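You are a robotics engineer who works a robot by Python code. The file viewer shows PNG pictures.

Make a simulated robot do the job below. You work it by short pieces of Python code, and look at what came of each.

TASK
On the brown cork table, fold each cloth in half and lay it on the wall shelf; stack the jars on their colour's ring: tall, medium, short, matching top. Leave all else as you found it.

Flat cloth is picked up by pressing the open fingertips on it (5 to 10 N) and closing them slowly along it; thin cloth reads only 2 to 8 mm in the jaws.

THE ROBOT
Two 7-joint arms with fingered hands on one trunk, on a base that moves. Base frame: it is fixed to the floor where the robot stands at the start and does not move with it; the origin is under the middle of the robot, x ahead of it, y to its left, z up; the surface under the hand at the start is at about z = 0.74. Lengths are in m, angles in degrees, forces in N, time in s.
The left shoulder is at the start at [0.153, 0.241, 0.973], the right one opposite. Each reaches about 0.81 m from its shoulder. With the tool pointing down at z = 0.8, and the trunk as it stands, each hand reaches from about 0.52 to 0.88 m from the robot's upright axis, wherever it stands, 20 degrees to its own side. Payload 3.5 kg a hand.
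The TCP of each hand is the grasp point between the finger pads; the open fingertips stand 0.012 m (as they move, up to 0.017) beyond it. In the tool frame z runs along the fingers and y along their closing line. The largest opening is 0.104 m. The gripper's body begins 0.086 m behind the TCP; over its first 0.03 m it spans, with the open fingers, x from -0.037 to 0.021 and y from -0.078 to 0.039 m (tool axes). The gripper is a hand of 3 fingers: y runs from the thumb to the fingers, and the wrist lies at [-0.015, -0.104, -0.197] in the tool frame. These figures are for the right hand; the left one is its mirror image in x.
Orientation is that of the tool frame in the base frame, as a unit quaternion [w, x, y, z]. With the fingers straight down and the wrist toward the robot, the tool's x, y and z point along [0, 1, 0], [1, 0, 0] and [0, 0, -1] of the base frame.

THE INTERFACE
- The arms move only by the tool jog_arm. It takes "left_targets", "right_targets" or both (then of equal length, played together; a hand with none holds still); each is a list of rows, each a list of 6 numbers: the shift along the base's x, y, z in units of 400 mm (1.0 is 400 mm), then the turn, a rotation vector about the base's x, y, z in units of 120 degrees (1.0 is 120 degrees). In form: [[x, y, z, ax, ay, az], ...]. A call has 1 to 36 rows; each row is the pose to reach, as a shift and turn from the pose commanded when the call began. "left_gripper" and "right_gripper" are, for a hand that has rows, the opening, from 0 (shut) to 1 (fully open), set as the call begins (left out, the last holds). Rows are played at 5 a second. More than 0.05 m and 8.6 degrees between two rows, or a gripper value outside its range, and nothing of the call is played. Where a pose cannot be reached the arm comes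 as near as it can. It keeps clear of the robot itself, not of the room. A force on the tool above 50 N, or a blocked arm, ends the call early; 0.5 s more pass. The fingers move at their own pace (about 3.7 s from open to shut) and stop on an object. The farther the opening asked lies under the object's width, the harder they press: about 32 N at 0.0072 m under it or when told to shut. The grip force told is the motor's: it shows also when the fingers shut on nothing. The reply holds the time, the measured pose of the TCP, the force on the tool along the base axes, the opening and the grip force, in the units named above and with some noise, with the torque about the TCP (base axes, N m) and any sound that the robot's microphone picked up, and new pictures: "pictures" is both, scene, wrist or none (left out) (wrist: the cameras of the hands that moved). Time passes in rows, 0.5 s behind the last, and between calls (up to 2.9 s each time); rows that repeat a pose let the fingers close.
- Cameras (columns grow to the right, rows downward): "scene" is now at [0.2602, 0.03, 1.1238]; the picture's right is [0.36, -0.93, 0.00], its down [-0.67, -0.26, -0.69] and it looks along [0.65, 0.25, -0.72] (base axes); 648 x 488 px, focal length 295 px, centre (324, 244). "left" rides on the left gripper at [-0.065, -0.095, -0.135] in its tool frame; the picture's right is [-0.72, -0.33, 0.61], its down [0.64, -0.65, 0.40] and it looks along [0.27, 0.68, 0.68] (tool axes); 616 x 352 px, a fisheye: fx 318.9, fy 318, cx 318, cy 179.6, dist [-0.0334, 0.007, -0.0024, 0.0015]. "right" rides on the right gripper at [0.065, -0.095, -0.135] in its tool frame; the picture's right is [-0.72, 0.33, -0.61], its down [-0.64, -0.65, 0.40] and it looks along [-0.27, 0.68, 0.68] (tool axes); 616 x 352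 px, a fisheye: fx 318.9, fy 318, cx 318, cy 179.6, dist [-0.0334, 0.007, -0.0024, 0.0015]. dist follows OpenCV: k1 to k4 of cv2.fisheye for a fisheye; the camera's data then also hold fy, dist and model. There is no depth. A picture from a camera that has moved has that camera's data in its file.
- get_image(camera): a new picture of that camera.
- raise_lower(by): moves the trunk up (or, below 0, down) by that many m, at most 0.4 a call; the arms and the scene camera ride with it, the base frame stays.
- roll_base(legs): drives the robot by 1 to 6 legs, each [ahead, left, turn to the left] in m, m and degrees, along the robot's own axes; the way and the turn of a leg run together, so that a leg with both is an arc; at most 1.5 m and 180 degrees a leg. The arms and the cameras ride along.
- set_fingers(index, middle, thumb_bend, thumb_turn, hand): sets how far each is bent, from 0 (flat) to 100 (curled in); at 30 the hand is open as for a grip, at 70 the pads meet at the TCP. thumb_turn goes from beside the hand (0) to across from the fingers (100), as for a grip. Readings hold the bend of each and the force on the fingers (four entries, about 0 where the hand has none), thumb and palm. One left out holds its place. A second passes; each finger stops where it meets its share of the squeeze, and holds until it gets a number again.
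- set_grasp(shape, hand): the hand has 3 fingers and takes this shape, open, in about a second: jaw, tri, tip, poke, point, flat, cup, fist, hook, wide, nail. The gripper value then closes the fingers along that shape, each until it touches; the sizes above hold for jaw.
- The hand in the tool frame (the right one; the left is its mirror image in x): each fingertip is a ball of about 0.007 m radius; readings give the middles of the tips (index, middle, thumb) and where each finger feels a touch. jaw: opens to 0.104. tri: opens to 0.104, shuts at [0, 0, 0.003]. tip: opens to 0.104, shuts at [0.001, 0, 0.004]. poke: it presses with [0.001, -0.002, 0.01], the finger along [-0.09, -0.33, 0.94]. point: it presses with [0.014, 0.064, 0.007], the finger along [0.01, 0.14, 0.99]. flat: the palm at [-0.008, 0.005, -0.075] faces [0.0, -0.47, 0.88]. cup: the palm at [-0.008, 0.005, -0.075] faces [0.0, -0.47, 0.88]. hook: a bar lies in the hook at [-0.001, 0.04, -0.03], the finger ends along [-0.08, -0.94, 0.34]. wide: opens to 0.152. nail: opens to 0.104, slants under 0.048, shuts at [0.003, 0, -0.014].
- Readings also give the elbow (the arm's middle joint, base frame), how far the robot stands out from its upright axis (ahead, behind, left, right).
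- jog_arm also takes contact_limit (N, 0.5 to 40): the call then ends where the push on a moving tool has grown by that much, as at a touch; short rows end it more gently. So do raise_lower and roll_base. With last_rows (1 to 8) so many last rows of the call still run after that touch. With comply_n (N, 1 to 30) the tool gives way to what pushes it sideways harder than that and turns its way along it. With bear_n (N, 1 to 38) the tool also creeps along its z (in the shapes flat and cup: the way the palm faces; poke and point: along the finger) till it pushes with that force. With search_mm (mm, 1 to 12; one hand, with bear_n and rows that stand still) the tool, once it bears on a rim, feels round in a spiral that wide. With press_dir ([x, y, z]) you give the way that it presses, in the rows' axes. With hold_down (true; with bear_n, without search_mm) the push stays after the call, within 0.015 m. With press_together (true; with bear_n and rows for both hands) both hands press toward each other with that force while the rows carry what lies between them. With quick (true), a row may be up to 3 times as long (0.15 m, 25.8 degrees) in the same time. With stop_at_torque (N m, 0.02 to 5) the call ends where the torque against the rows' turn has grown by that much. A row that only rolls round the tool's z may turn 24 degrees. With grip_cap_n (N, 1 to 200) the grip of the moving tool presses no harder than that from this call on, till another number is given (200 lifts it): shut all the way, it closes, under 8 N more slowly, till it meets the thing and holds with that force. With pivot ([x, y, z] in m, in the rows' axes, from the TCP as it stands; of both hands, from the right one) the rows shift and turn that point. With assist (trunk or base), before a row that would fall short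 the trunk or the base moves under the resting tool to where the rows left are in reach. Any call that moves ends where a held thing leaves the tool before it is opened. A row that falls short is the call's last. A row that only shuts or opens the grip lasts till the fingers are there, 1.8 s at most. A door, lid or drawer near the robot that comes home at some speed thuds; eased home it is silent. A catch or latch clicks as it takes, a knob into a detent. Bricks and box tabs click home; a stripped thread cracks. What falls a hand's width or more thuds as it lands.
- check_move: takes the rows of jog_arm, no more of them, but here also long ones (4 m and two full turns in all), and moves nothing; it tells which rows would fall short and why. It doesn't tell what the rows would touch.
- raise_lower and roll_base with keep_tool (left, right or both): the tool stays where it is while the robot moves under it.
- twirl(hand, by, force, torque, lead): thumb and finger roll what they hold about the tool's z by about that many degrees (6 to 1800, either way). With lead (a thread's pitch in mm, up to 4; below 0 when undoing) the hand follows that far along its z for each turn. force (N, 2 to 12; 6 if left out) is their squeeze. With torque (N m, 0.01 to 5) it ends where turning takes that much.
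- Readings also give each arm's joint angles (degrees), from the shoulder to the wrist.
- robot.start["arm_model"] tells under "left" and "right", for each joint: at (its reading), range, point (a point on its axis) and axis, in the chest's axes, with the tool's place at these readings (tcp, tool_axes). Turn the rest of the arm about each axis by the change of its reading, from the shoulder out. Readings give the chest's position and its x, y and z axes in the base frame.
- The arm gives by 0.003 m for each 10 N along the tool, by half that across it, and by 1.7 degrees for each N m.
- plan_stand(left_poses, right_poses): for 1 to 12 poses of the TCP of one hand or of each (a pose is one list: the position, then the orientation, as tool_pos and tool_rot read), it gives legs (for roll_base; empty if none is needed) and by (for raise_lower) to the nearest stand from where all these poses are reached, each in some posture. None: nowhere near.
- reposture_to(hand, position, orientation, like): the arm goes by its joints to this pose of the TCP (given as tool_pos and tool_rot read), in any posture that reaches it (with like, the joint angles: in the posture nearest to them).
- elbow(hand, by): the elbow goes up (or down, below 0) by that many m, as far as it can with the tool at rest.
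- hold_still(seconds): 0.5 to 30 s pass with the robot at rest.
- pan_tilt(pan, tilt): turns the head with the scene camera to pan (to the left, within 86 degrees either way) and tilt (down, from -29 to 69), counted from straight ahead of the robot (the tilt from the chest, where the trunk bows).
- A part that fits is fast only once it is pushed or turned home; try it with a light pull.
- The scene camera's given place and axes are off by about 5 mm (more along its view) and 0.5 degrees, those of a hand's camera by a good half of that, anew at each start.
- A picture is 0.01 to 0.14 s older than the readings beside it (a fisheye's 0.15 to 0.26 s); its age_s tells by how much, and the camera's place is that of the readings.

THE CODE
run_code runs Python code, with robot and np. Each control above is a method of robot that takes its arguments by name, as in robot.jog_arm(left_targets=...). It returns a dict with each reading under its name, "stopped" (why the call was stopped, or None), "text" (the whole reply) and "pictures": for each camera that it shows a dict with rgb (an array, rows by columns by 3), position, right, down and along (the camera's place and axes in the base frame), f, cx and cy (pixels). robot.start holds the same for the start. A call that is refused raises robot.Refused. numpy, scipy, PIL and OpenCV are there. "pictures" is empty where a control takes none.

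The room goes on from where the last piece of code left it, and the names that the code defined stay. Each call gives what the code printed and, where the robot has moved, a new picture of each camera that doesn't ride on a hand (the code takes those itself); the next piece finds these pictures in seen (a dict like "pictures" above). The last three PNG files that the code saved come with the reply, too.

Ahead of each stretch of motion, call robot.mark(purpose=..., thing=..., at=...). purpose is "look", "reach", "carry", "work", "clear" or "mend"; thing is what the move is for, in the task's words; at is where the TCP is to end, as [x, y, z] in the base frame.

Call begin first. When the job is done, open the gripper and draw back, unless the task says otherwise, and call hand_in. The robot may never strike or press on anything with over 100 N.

Request:
begin()

```text
The code runs in /workdir/runs/start0.
t: 0.0
left_tool_pos: [0.4407, 0.3899, 0.9896]
left_tool_rot: [0.001, 0.706, 0.708, -0.001]
left_ft_force: [0.0, 0.0, 0.0]
left_wrist_torque: [0.0, 0.0, 0.0]
left_gripper_width: 0.1035
left_finger_force: 0.1
left_shape: jaw
left_bend: [30.0, 30.0, 30.0, 97.0]
left_finger forces: [0.1, 0.1, 0.0, 0.1, 0.0, 0.0]
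left_fingertips: [[-0.0058, 0.0585, 0.0027], [0.011, 0.059, 0.0036], [0.0008, -0.0591, 0.0019]]
left_joint angles: [47.1, 94.2, 22.0, 123.3, 99.1, -96.1, 35.2]
left_elbow: [0.163, 0.541, 1.014]
right_tool_pos: [0.4723, 0.0326, 0.9898]
right_tool_rot: [0.0, 0.708, 0.706, 0.0]
right_ft_force: [0.0, 0.0, 0.0]
right_wrist_torque: [0.0, 0.0, 0.0]
right_gripper_width: 0.1035
right_finger_force: 0.0
right_shape: jaw
right_bend: [30.0, 30.0, 30.0, 97.0]
right_finger forces: [0.1, 0.0, 0.1, 0.0, 0.1, 0.1]
right_fingertips: [[0.0058, 0.0585, 0.0039], [-0.0115, 0.0588, 0.0036], [0.0003, -0.059, 0.0019]]
right_joint angles: [149.0, 9.0, -82.2, 105.1, -87.9, 97.6, -83.6]
right_elbow: [0.392, -0.26, 1.158]
trunk travel left (down, up): [-0.074, 0.68]
robot x, y, heading: [-0.0014, 0.0008, 0.1]
stands out: [0.55, 0.24, 0.61, 0.32]
chest position: [0.1344, 0.0, 0.98]
chest axes: [[0.9277, 0.0, -0.3732], [0.0, 1.0, 0.0], [0.3732, 0.0, 0.9277]]
head pan, tilt: [21.2, 46.0]
at 0 s; pictures: scene
```

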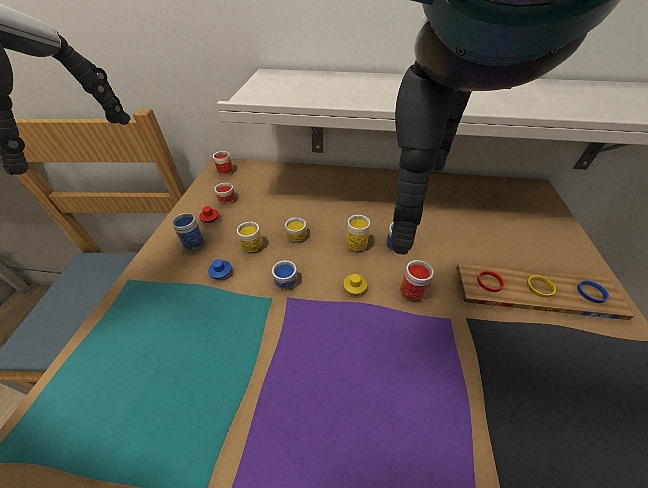

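```python
import numpy as np, json, cv2
from PIL import Image
s=robot.start
for k,v in s.items():
    if k!='pictures': print(k, ':', v)
for k,v in s['pictures'].items():
    print(k,{kk:vv for kk,vv in v.items() if kk!='rgb'})
print([m for m in dir(robot) if not m.startswith('_')])
r=robot.get_image(camera='scene')
print(r.keys()); print(r['text'])
Image.fromarray(s['pictures']['scene']['rgb']).resize((1944,1464),Image.LANCZOS).save('s0.png')
for c in ['left','right']:
    r=robot.get_image(camera=c)
    p=r['pictures'][c]
    print({kk:vv for kk,vv in p.items() if kk!='rgb'})
    Image.fromarray(p['rgb']).resize((1232,704),Image.LANCZOS).save(c+'.png')
```

```text
stopped : None
text : t: 0.0
left_tool_pos: [0.4407, 0.3899, 0.9896]
left_tool_rot: [0.001, 0.706, 0.708, -0.001]
left_ft_force: [0.0, 0.0, 0.0]
left_wrist_torque: [0.0, 0.0, 0.0]
left_gripper_width: 0.1035
left_finger_force: 0.1
left_shape: jaw
left_bend: [30.0, 30.0, 30.0, 97.0]
left_finger forces: [0.1, 0.1, 0.0, 0.1, 0.0, 0.0]
left_fingertips: [[-0.0058, 0.0585, 0.0027], [0.011, 0.059, 0.0036], [0.0008, -0.0591, 0.0019]]
left_joint angles: [47.1, 94.2, 22.0, 123.3, 99.1, -96.1, 35.2]
left_elbow: [0.163, 0.541, 1.014]
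right_tool_pos: [0.4723, 0.0326, 0.9898]
right_tool_rot: [0.0, 0.708, 0.706, 0.0]
right_ft_force: [0.0, 0.0, 0.0]
right_wrist_torque: [0.0, 0.0, 0.0]
right_gripper_width: 0.1035
right_finger_force: 0.0
right_shape: jaw
right_bend: [30.0, 30.0, 30.0, 97.0]
right_finger forces: [0.1, 0.0, 0.1, 0.0, 0.1, 0.1]
right_fingertips: [[0.0058, 0.0585, 0.0039], [-0.0115, 0.0588, 0.0036], [0.0003, -0.059, 0.0019]]
right_joint angles: [149.0, 9.0, -82.2, 105.1, -87.9, 97.6, -83.6]
right_elbow: [0.392, -0.26, 1.158]
trunk travel left (down, up): [-0.074, 0.68]
robot x, y, heading: [-0.0014, 0.0008, 0.1]
stands out: [0.55, 0.24, 0.61, 0.32]
chest position: [0.1344, 0.0, 0.98]
chest axes: [[0.9277, 0.0, -0.3732], [0.0, 1.0, 0.0], [0.3732, 0.0, 0.9277]]
head pan, tilt: [21.2, 46.0]
t : 0.0
left_tool_pos : [0.4407, 0.3899, 0.9896]
left_tool_rot : [0.001, 0.706, 0.708, -0.001]
left_ft_force : [0.0, 0.0, 0.0]
left_wrist_torque : [0.0, 0.0, 0.0]
left_gripper_width : 0.1035
left_finger_force : 0.1
left_shape : jaw
left_bend : [30.0, 30.0, 30.0, 97.0]
left_finger forces : [0.1, 0.1, 0.0, 0.1, 0.0, 0.0]
left_fingertips : [[-0.0058, 0.0585, 0.0027], [0.011, 0.059, 0.0036], [0.0008, -0.0591, 0.0019]]
left_joint angles : [47.1, 94.2, 22.0, 123.3, 99.1, -96.1, 35.2]
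left_elbow : [0.163, 0.541, 1.014]
right_tool_pos : [0.4723, 0.0326, 0.9898]
right_tool_rot : [0.0, 0.708, 0.706, 0.0]
right_ft_force : [0.0, 0.0, 0.0]
right_wrist_torque : [0.0, 0.0, 0.0]
right_gripper_width : 0.1035
right_finger_force : 0.0
right_shape : jaw
right_bend : [30.0, 30.0, 30.0, 97.0]
right_finger forces : [0.1, 0.0, 0.1, 0.0, 0.1, 0.1]
right_fingertips : [[0.0058, 0.0585, 0.0039], [-0.0115, 0.0588, 0.0036], [0.0003, -0.059, 0.0019]]
right_joint angles : [149.0, 9.0, -82.2, 105.1, -87.9, 97.6, -83.6]
right_elbow : [0.392, -0.26, 1.158]
trunk travel left (down, up) : [-0.074, 0.68]
robot x, y, heading : [-0.0014, 0.0008, 0.1]
stands out : [0.55, 0.24, 0.61, 0.32]
chest position : [0.1344, 0.0, 0.98]
chest axes : [[0.9277, 0.0, -0.3732], [0.0, 1.0, 0.0], [0.3732, 0.0, 0.9277]]
head pan, tilt : [21.2, 46.0]
arm_model : {'left': {'at': [47.06, 94.2, 21.97, 123.3, 99.06, -96.11, 35.16], 'range': [[-66.0, 170.0], [-23.0, 147.0], [-147.0, 147.0], [2.0, 144.0], [-164.0, 164.0], [-115.0, 115.0], [-172.0, 172.0]], 'point': [[0.02, 0.1735, 0.0], [0.02, 0.2405, 0.0], [0.0152, 0.3308, 0.0045], [0.0141, 0.5405, 0.0419], [0.0478, 0.5132, 0.1248], [0.1102, 0.4052, 0.2673], [0.1573, 0.4052, 0.2388]], 'axis': [[0.0, -1.0, 0.0], [0.6813, 0.0, 0.732], [0.0536, -0.9973, -0.0499], [0.9319, 0.0679, -0.3563], [-0.3292, 0.5704, -0.7525], [-0.2969, -0.819, -0.491], [-0.8562, 0.0007, 0.5167]], 'slides': [False, False, False, False, False, False, False], 'tcp': [0.2806, 0.3899, 0.1232], 'tool_axes': [[-0.0007, 1.0, -0.0025], [0.9279, 0.0016, 0.3728], [0.3728, -0.002, -0.9279]]}, 'right': {'at': [148.99, 9.0, -82.17, 105.14, -87.87, 97.62, -83.59], 'range': [[-66.0, 170.0], [-23.0, 147.0], [-147.0, 147.0], [2.0, 144.0], [-164.0, 164.0], [-115.0, 115.0], [-172.0, 172.0]], 'point': [[0.02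, -0.1735, 0.0], [0.02, -0.2405, 0.0], [0.066, -0.2547, 0.0766], [0.1724, -0.2596, 0.2611], [0.1712, -0.1688, 0.2839], [0.1393, 0.0177, 0.2791], [0.1864, 0.0177, 0.2507]], 'axis': [[0.0, -1.0, 0.0], [0.8571, 0.0, -0.5152], [0.5089, -0.1565, 0.8465], [-0.8601, -0.1345, 0.4921], [-0.1685, 0.9854, -0.0251], [-0.5133, -0.1095, -0.8512], [0.8564, -0.0012, -0.5163]], 'slides': [False, False, False, False, False, False, False], 'tcp': [0.3099, 0.0326, 0.1352], 'tool_axes': [[0.0021, 1.0, 0.0012], [0.9277, -0.0024, 0.3733], [0.3733, 0.0003, -0.9277]]}}
scene {'position': array([0.2602, 0.03  , 1.1238]), 'right': array([ 0.3614, -0.9324,  0.    ]), 'down': array([-0.6709, -0.26  , -0.6945]), 'along': array([ 0.6476,  0.251 , -0.7195]), 'f': 294.7, 'cx': 324.0, 'cy': 244.0, 'age_s': 0.051}
right {'position': array([0.3777, 0.097 , 1.1252]), 'right': array([ 0.3235, -0.7197,  0.6143]), 'down': array([-0.6525, -0.6398, -0.406 ]), 'along': array([ 0.6852, -0.2695, -0.6766]), 'f': 318.9, 'cx': 318.0, 'cy': 179.6, 'fy': 318.0, 'dist': array([-0.0334,  0.007 , -0.0024,  0.0015]), 'model': 'fisheye', 'age_s': 0.182}
left {'position': array([0.3463, 0.3256, 1.1251]), 'right': array([-0.3229, -0.7217, -0.6123]), 'down': array([-0.6534,  0.638 , -0.4075]), 'along': array([ 0.6847,  0.2685, -0.6776]), 'f': 318.9, 'cx': 318.0, 'cy': 179.6, 'fy': 318.0, 'dist': array([-0.0334,  0.007 , -0.0024,  0.0015]), 'model': 'fisheye', 'age_s': 0.228}
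['Refused', 'start']
dict_keys(['stopped', 'text', 'taken', 'pictures'])
taken
{'position': array([0.3463, 0.3256, 1.1251]), 'right': array([-0.3229, -0.7217, -0.6123]), 'down': array([-0.6534,  0.638 , -0.4075]), 'along': array([ 0.6847,  0.2685, -0.6776]), 'f': 318.9, 'cx': 318.0, 'cy': 179.6, 'fy': 318.0, 'dist': array([-0.0334,  0.007 , -0.0024,  0.0015]), 'model': 'fisheye', 'age_s': 0.228}
{'position': array([0.3777, 0.097 , 1.1252]), 'right': array([ 0.3235, -0.7197,  0.6143]), 'down': array([-0.6525, -0.6398, -0.406 ]), 'along': array([ 0.6852, -0.2695, -0.6766]), 'f': 318.9, 'cx': 318.0, 'cy': 179.6, 'fy': 318.0, 'dist': array([-0.0334,  0.007 , -0.0024,  0.0015]), 'model': 'fisheye', 'age_s': 0.182}
at 0 s; pictures: s0.png, left.png, right.png
```

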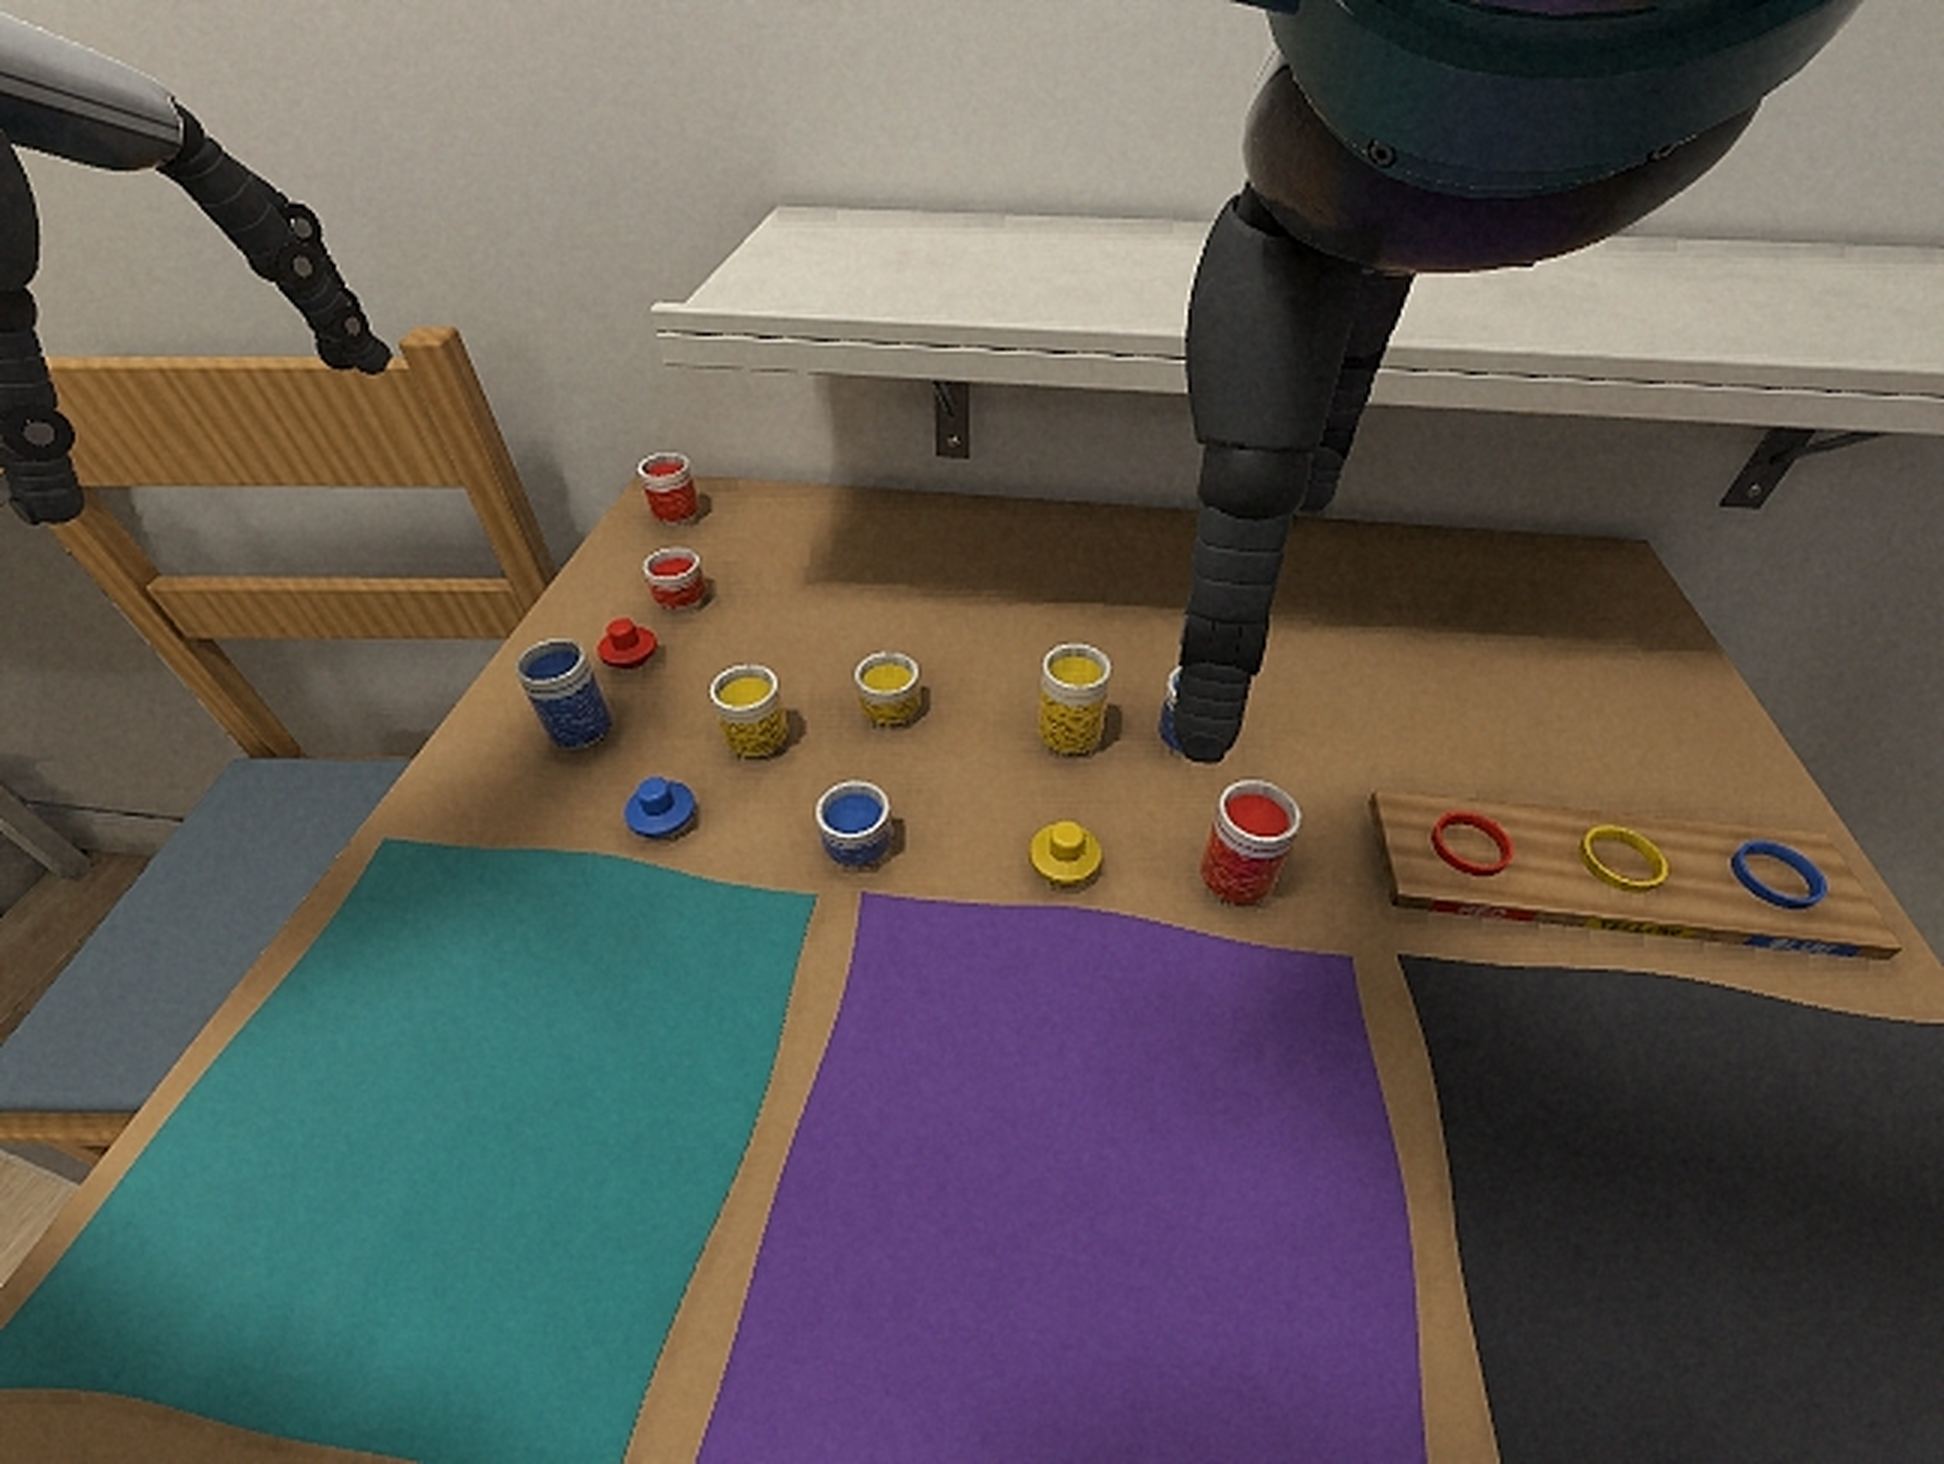

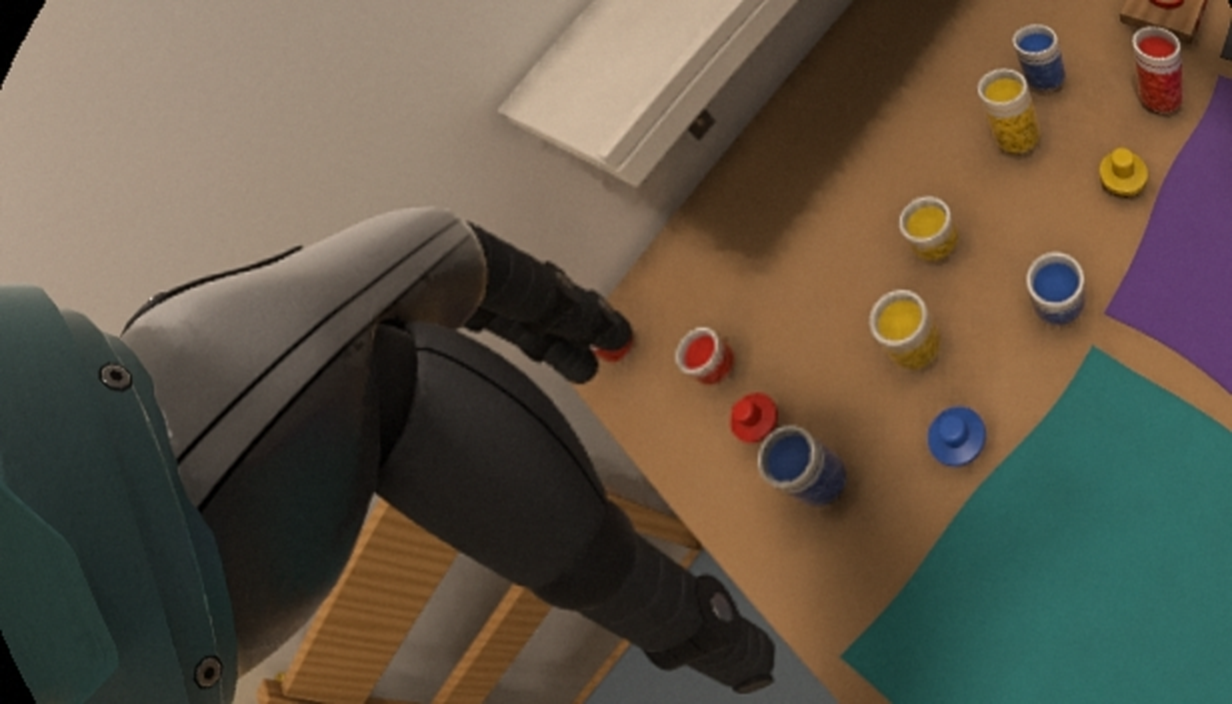

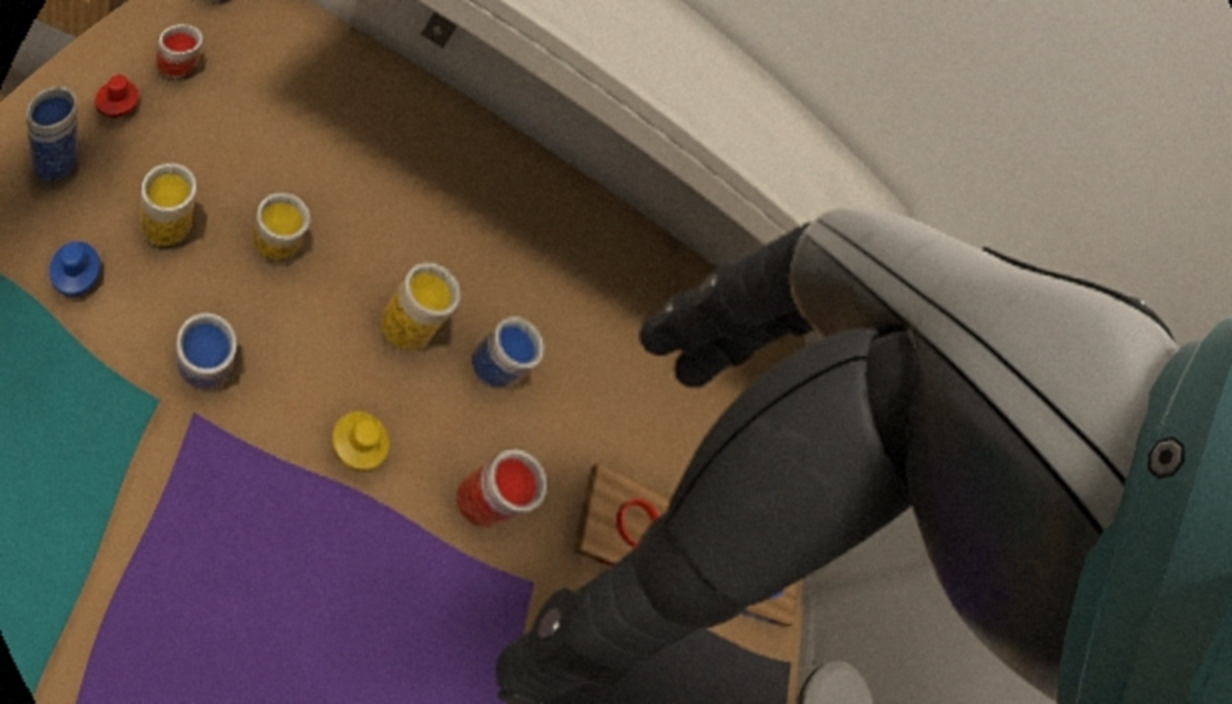

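```python
import os, pickle
from scipy.spatial.transform import Rotation as Rot
from scipy.optimize import least_squares
np.set_printoptions(precision=4, suppress=True, linewidth=160)
def camR(p): return np.stack([p['right'],p['down'],p['along']])
def proj(p,X):
    X=np.asarray(X,float); sh=X.shape[:-1]
    c=(X.reshape(-1,3)-p['position'])@camR(p).T
    if p.get('model')=='fisheye':
        r=np.hypot(c[:,0],c[:,1]); th=np.arctan2(r,c[:,2]); k=p['dist']
        td=th*(1+k[0]*th**2+k[1]*th**4+k[2]*th**6+k[3]*th**8)
        s_=td/np.maximum(r,1e-12)
        uv=np.stack([p['f']*c[:,0]*s_+p['cx'],p['fy']*c[:,1]*s_+p['cy']],1)
        uv[th>1.4]=-1e4
    else:
        z=np.where(c[:,2]>1e-4,c[:,2],np.nan)
        uv=np.stack([p['f']*c[:,0]/z+p['cx'],p['f']*c[:,1]/z+p['cy']],1)
        uv=np.nan_to_num(uv,nan=-1e4)
    return uv.reshape(sh+(2,))
def ray(p,uv):
    uv=np.asarray(uv,float); sh=uv.shape[:-1]; uv=uv.reshape(-1,2)
    if p.get('model')=='fisheye':
        x=(uv[:,0]-p['cx'])/p['f']; y=(uv[:,1]-p['cy'])/p['fy']; td=np.hypot(x,y); th=td.copy(); k=p['dist']
        for _ in range(20): th=td/(1+k[0]*th**2+k[1]*th**4+k[2]*th**6+k[3]*th**8)
        s_=np.sin(th)/np.maximum(td,1e-12)
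        c=np.stack([x*s_,y*s_,np.cos(th)],1)
    else:
        c=np.stack([(uv[:,0]-p['cx'])/p['f'],(uv[:,1]-p['cy'])/p['f'],np.ones(len(uv))],1)
    d=c@camR(p); d/=np.linalg.norm(d,axis=1,keepdims=True)
    return d.reshape(sh+(3,))
def onz(p,uv,z):
    d=ray(p,uv); t=(z-p['position'][2])/d[...,2]
    return p['position']+d*t[...,None]
def tri(obs):
    A=np.zeros((3,3)); b=np.zeros(3)
    for p,uv in obs:
        d=ray(p,uv); M=np.eye(3)-np.outer(d,d); A+=M; b+=M@p['position']
    X=np.linalg.solve(A,b)
    return X,[np.round(proj(p,X)-np.array(uv),1) for p,uv in obs]
def ortho(p,z,xr,yr,res=0.001,grid=0.05,fn=None):
    xs=np.arange(xr[1],xr[0],-res); ys=np.arange(yr[1],yr[0],-res)
    X,Y=np.meshgrid(xs,ys,indexing='ij')
    uv=proj(p,np.stack([X,Y,np.full_like(X,z)],-1)).astype(np.float32)
    im=cv2.remap(p['rgb'],uv[...,0]-PO,uv[...,1]-PO,cv2.INTER_CUBIC)
    if grid:
        ov=im.copy()
        for x in np.arange(np.ceil(xr[0]/grid)*grid,xr[1],grid):
            i=int(round((xr[1]-x)/res)); cv2.line(ov,(0,i),(im.shape[1],i),(255,255,255),1)
        for y in np.arange(np.ceil(yr[0]/grid)*grid,yr[1],grid):
            j=int(round((yr[1]-y)/res)); cv2.line(ov,(j,0),(j,im.shape[0]),(255,255,255),1)
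        im=cv2.addWeighted(im,0.75,ov,0.25,0)
        for x in np.arange(np.ceil(xr[0]/grid)*grid,xr[1],grid):
            i=int(round((xr[1]-x)/res)); cv2.putText(im,'%.2f'%x,(2,i-2),0,0.4,(255,255,0),1)
        for y in np.arange(np.ceil(yr[0]/grid)*grid,yr[1],grid):
            j=int(round((yr[1]-y)/res)); cv2.putText(im,'%.2f'%y,(j+2,12),0,0.4,(255,255,0),1)
    if fn: Image.fromarray(im).save(fn)
    return im
PO=0.5
def up(p,fn,k=3,box=None):
    im=Image.fromarray(p['rgb'])
    if box: im=im.crop(box)
    im.resize((int(im.width*k),int(im.height*k)),Image.BICUBIC).save(fn)
def grab(c,n=1):
    ps=[robot.get_image(camera=c)['pictures'][c] for _ in range(n)]
    p=dict(ps[-1]); p['rgb']=np.clip(np.mean([q['rgb'].astype(float) for q in ps],0)+0.5,0,255).astype(np.uint8)
    return p
S0=grab('scene',4); L0=grab('left',4); R0=grab('right',4)
pts={'Btall':((555,662),(790,458),(52,108)),'Ymed':((745,687),(900,318),(169,187)),'Yshort':((887,673),(925,221),(283,216)),
'Ytall':((1076,666),(1003,88),(431,288)),'Bshort':((853,808),(1055,277),(207,342)),'Rtall':((1260,808),(1157,44),(515,481)),
'Rshort':((673,564),(701,351),(180,41)),
'tealFR':((817,895),(1094,346),(159,402)),'purFL':((861,892),(1106,314),(194,413)),'purFR':((1354,957),(1219,77),(533,582))}
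for k,(a,b,c) in pts.items():
    print(k,*tri([(S0,np.array(a)/3),(L0,np.array(b)/2),(R0,np.array(c)/2)]))
print('shelf wall corner',*tri([(S0,np.array((778,207))/3),(L0,np.array((500,110))/2)]))
print('shelf lip corner',*tri([(S0,np.array((652,306))/3),(L0,np.array((612,168))/2)]))
print('shelf low corner',*tri([(S0,np.array((664,364))/3),(L0,np.array((637,186))/2)]))
ortho(S0,0.74,(0.15,1.05),(-0.55,0.85),fn='o.png');
```

```text
Btall [0.5321 0.3982 0.789 ] [array([-2.8, -3. ]), array([0.1, 1.5]), array([2.2, 4.1])]
Ymed [0.5645 0.2913 0.7774] [array([-1.3, -3.1]), array([0.6, 2.6]), array([1.9, 3.4])]
Yshort [0.6206 0.2271 0.7618] [array([-0.7, -2.9]), array([0.8, 2.6]), array([1.5, 2.6])]
Ytall [0.6365 0.1125 0.7921] [array([-0. , -3.5]), array([1.2, 3.1]), array([1.2, 2.3])]
Bshort [0.5147 0.1966 0.7659] [array([-0.6, -3.4]), array([1.3, 3.7]), array([2.4, 2.4])]
Rtall [ 0.5648 -0.0013  0.7948] [array([ 0.3, -3. ]), array([1.8, 3.4]), array([1.6, 0.4])]
Rshort [0.6697 0.4186 0.7617] [array([-1.7, -2.8]), array([0.4, 1.6]), array([1.3, 3.1])]
tealFR [0.4745 0.2014 0.7362] [array([-1. , -2.6]), array([1., 3.]), array([2.7, 1.9])]
purFL [0.4843 0.1798 0.7372] [array([-0.5, -2.7]), array([0.7, 2.8]), array([2. , 2.1])]
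purFR [ 0.5409 -0.0654  0.7339] [array([ 0.7, -2.9]), array([1.5, 2.8]), array([0.9, 0.3])]
shelf wall corner [0.862  0.4083 0.9382] [array([ 0.2, -2.9]), array([2.1, 2.2])]
shelf lip corner [0.6478 0.3587 0.9474] [array([ 0.2, -0.7]), array([0.6, 0.8])]
shelf low corner [0.6477 0.3575 0.9221] [array([ 0.8, -3.6]), array([3., 4.])]
at 0 s; pictures: o.png
```

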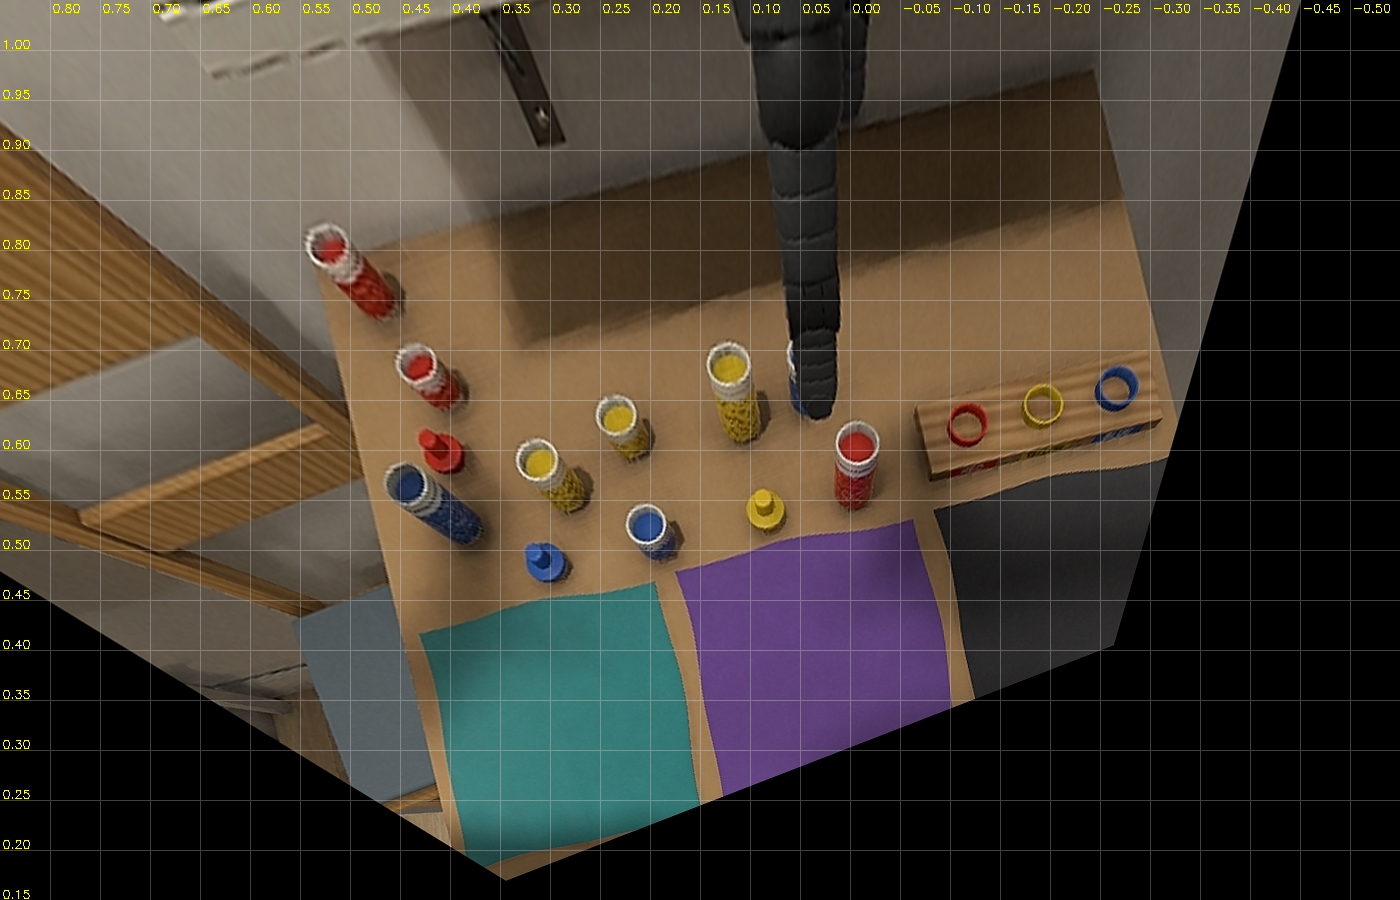

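```python
robot.mark(purpose='look', thing='the cloths and the table', at=[0.4723,0.0326,0.9898])
r=robot.pan_tilt(pan=-15, tilt=66)
print(r['text'])
S1=grab('scene',4)
print({k:v for k,v in S1.items() if k!='rgb'})
up(S1,'s1.png',2.5)
ortho(S1,0.74,(0.0,1.05),(-0.75,0.65),fn='o.png');
```

```text
t: 1.4
left_tool_pos: [0.4407, 0.3899, 0.9896]
left_tool_rot: [0.001, 0.706, 0.708, -0.001]
left_ft_force: [-0.1, 0.1, 0.0]
left_wrist_torque: [-0.02, -0.01, 0.0]
left_gripper_width: 0.1035
left_finger_force: 0.0
left_shape: jaw
left_bend: [30.0, 30.0, 30.0, 97.0]
left_finger forces: [0.0, 0.1, 0.0, 0.1, 0.0, 0.1]
left_fingertips: [[-0.0058, 0.0585, 0.0027], [0.011, 0.059, 0.0036], [0.0008, -0.0591, 0.0019]]
left_joint angles: [47.1, 94.2, 22.0, 123.3, 99.1, -96.1, 35.2]
left_elbow: [0.163, 0.541, 1.014]
right_tool_pos: [0.4723, 0.0326, 0.9898]
right_tool_rot: [0.0, 0.708, 0.706, 0.0]
right_ft_force: [-0.1, 0.0, -0.2]
right_wrist_torque: [0.01, -0.03, -0.01]
right_gripper_width: 0.1035
right_finger_force: 0.0
right_shape: jaw
right_bend: [30.0, 30.0, 30.0, 97.0]
right_finger forces: [0.0, 0.0, 0.0, 0.1, 0.0, 0.0]
right_fingertips: [[0.0058, 0.0585, 0.0039], [-0.0115, 0.0588, 0.0036], [0.0003, -0.059, 0.0019]]
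right_joint angles: [149.0, 9.0, -82.2, 105.1, -87.9, 97.6, -83.6]
right_elbow: [0.392, -0.26, 1.158]
trunk travel left (down, up): [-0.074, 0.68]
robot x, y, heading: [-0.0014, 0.0008, 0.1]
stands out: [0.55, 0.24, 0.61, 0.32]
chest position: [0.1344, 0.0, 0.98]
chest axes: [[0.9277, 0.0, -0.3732], [0.0, 1.0, 0.0], [0.3732, 0.0, 0.9277]]
head pan, tilt: [-15.0, 66.0]
{'position': array([ 0.2416, -0.0158,  1.0985]), 'right': array([-0.2596, -0.9657,  0.    ]), 'down': array([-0.8821,  0.2372, -0.407 ]), 'along': array([ 0.393 , -0.1057, -0.9134]), 'f': 294.7, 'cx': 324.0, 'cy': 244.0, 'age_s': 0.035}
at 1 s; pictures: scene, s1.png, o.png
```

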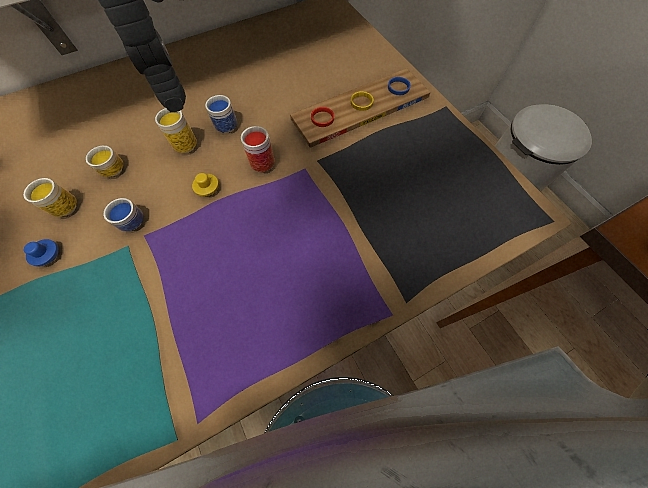

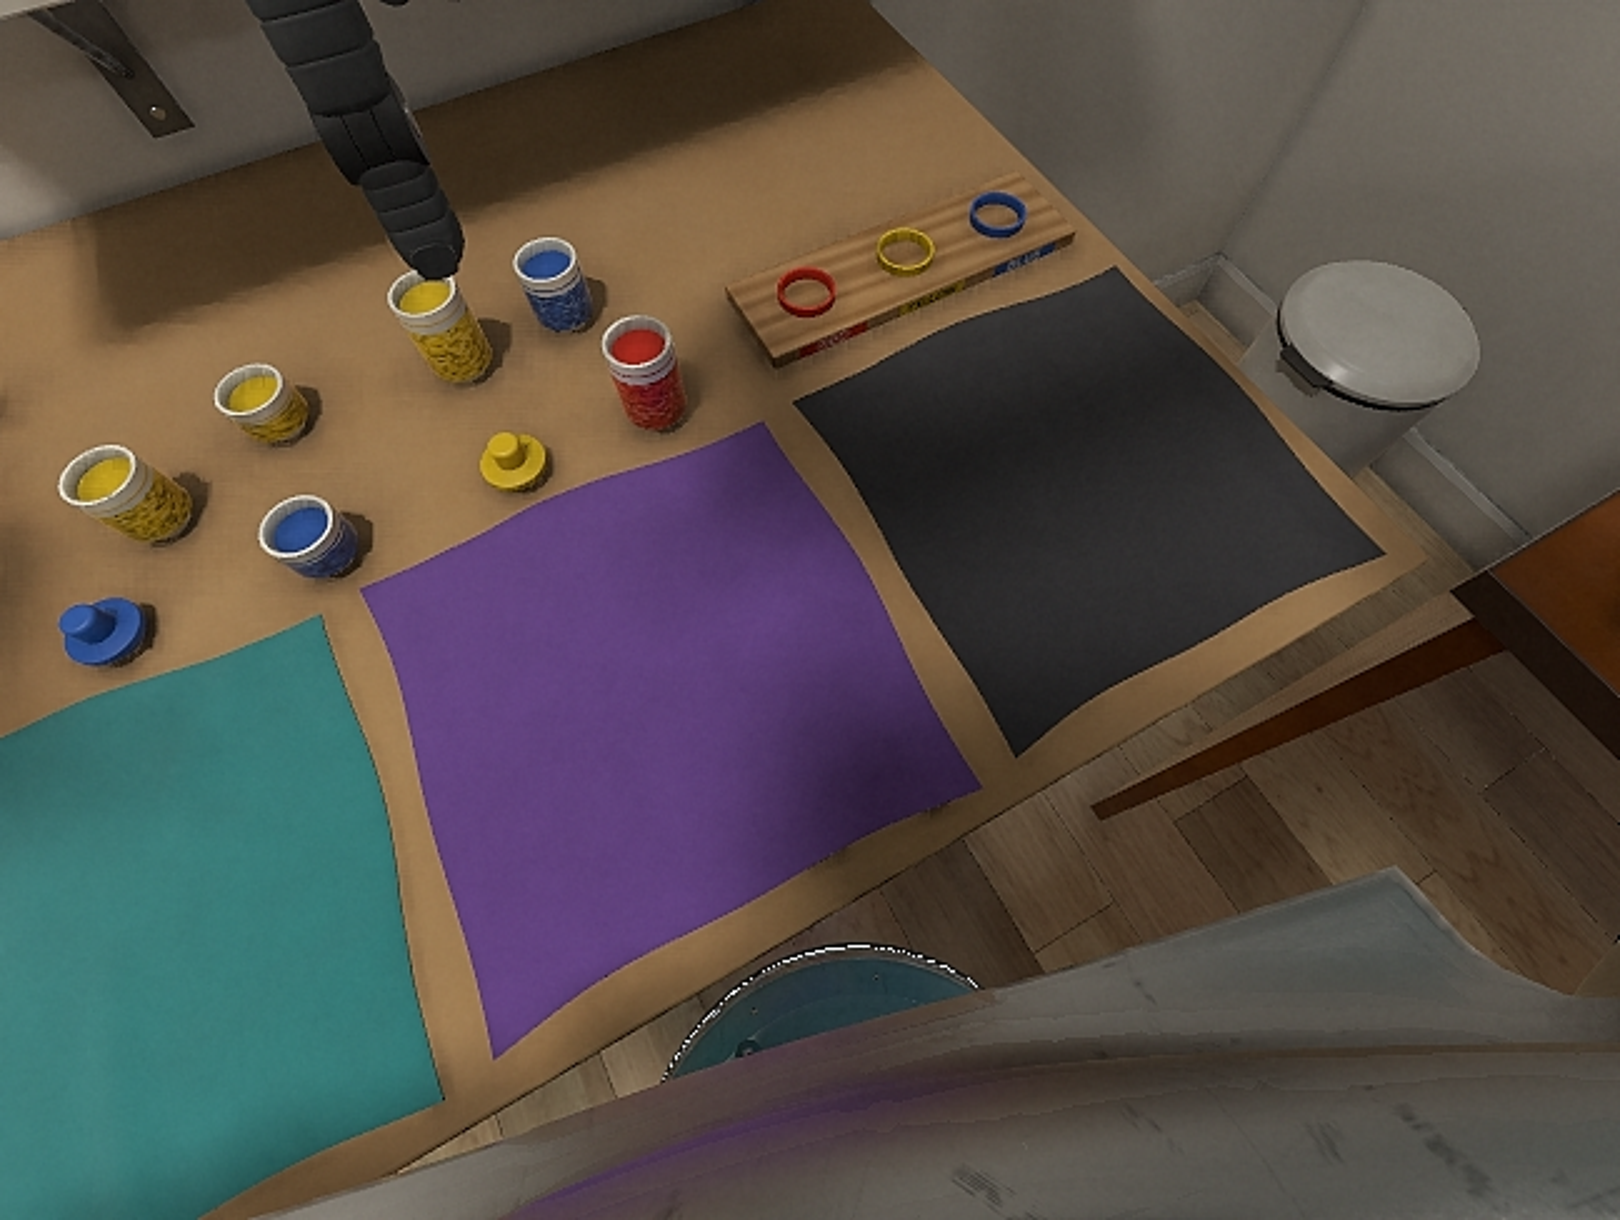

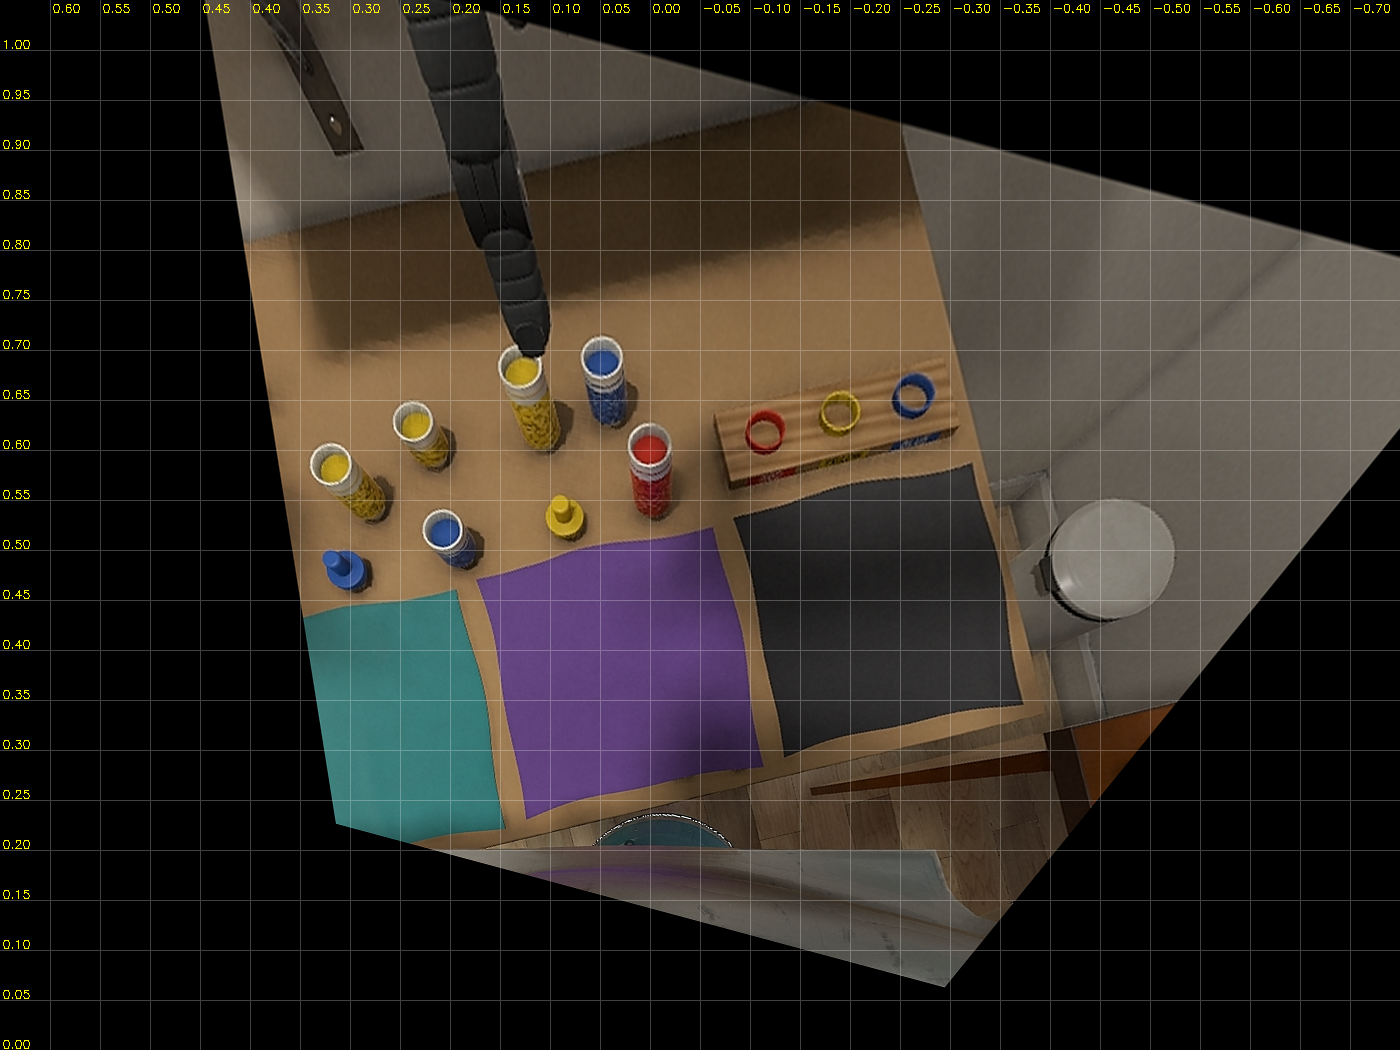

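```python
robot.mark(purpose='look', thing='the room beside the table', at=[0.4723,0.0326,0.9898])
r=robot.pan_tilt(pan=-80, tilt=42)
S2=grab('scene',3)
up(S2,'s2.png',2)
r=robot.pan_tilt(pan=80, tilt=42)
S3=grab('scene',3)
up(S3,'s3.png',2)
a=ortho(S2,0.74,(-0.8,1.05),(-1.5,0.1),res=0.002,grid=0.1); b=ortho(S3,0.74,(-0.8,1.05),(0.1,1.5),res=0.002,grid=0.1)
Image.fromarray(np.hstack([b,a])).save('o.png')
```

```text
at 6 s; pictures: scene, s2.png, s3.png, o.png
```

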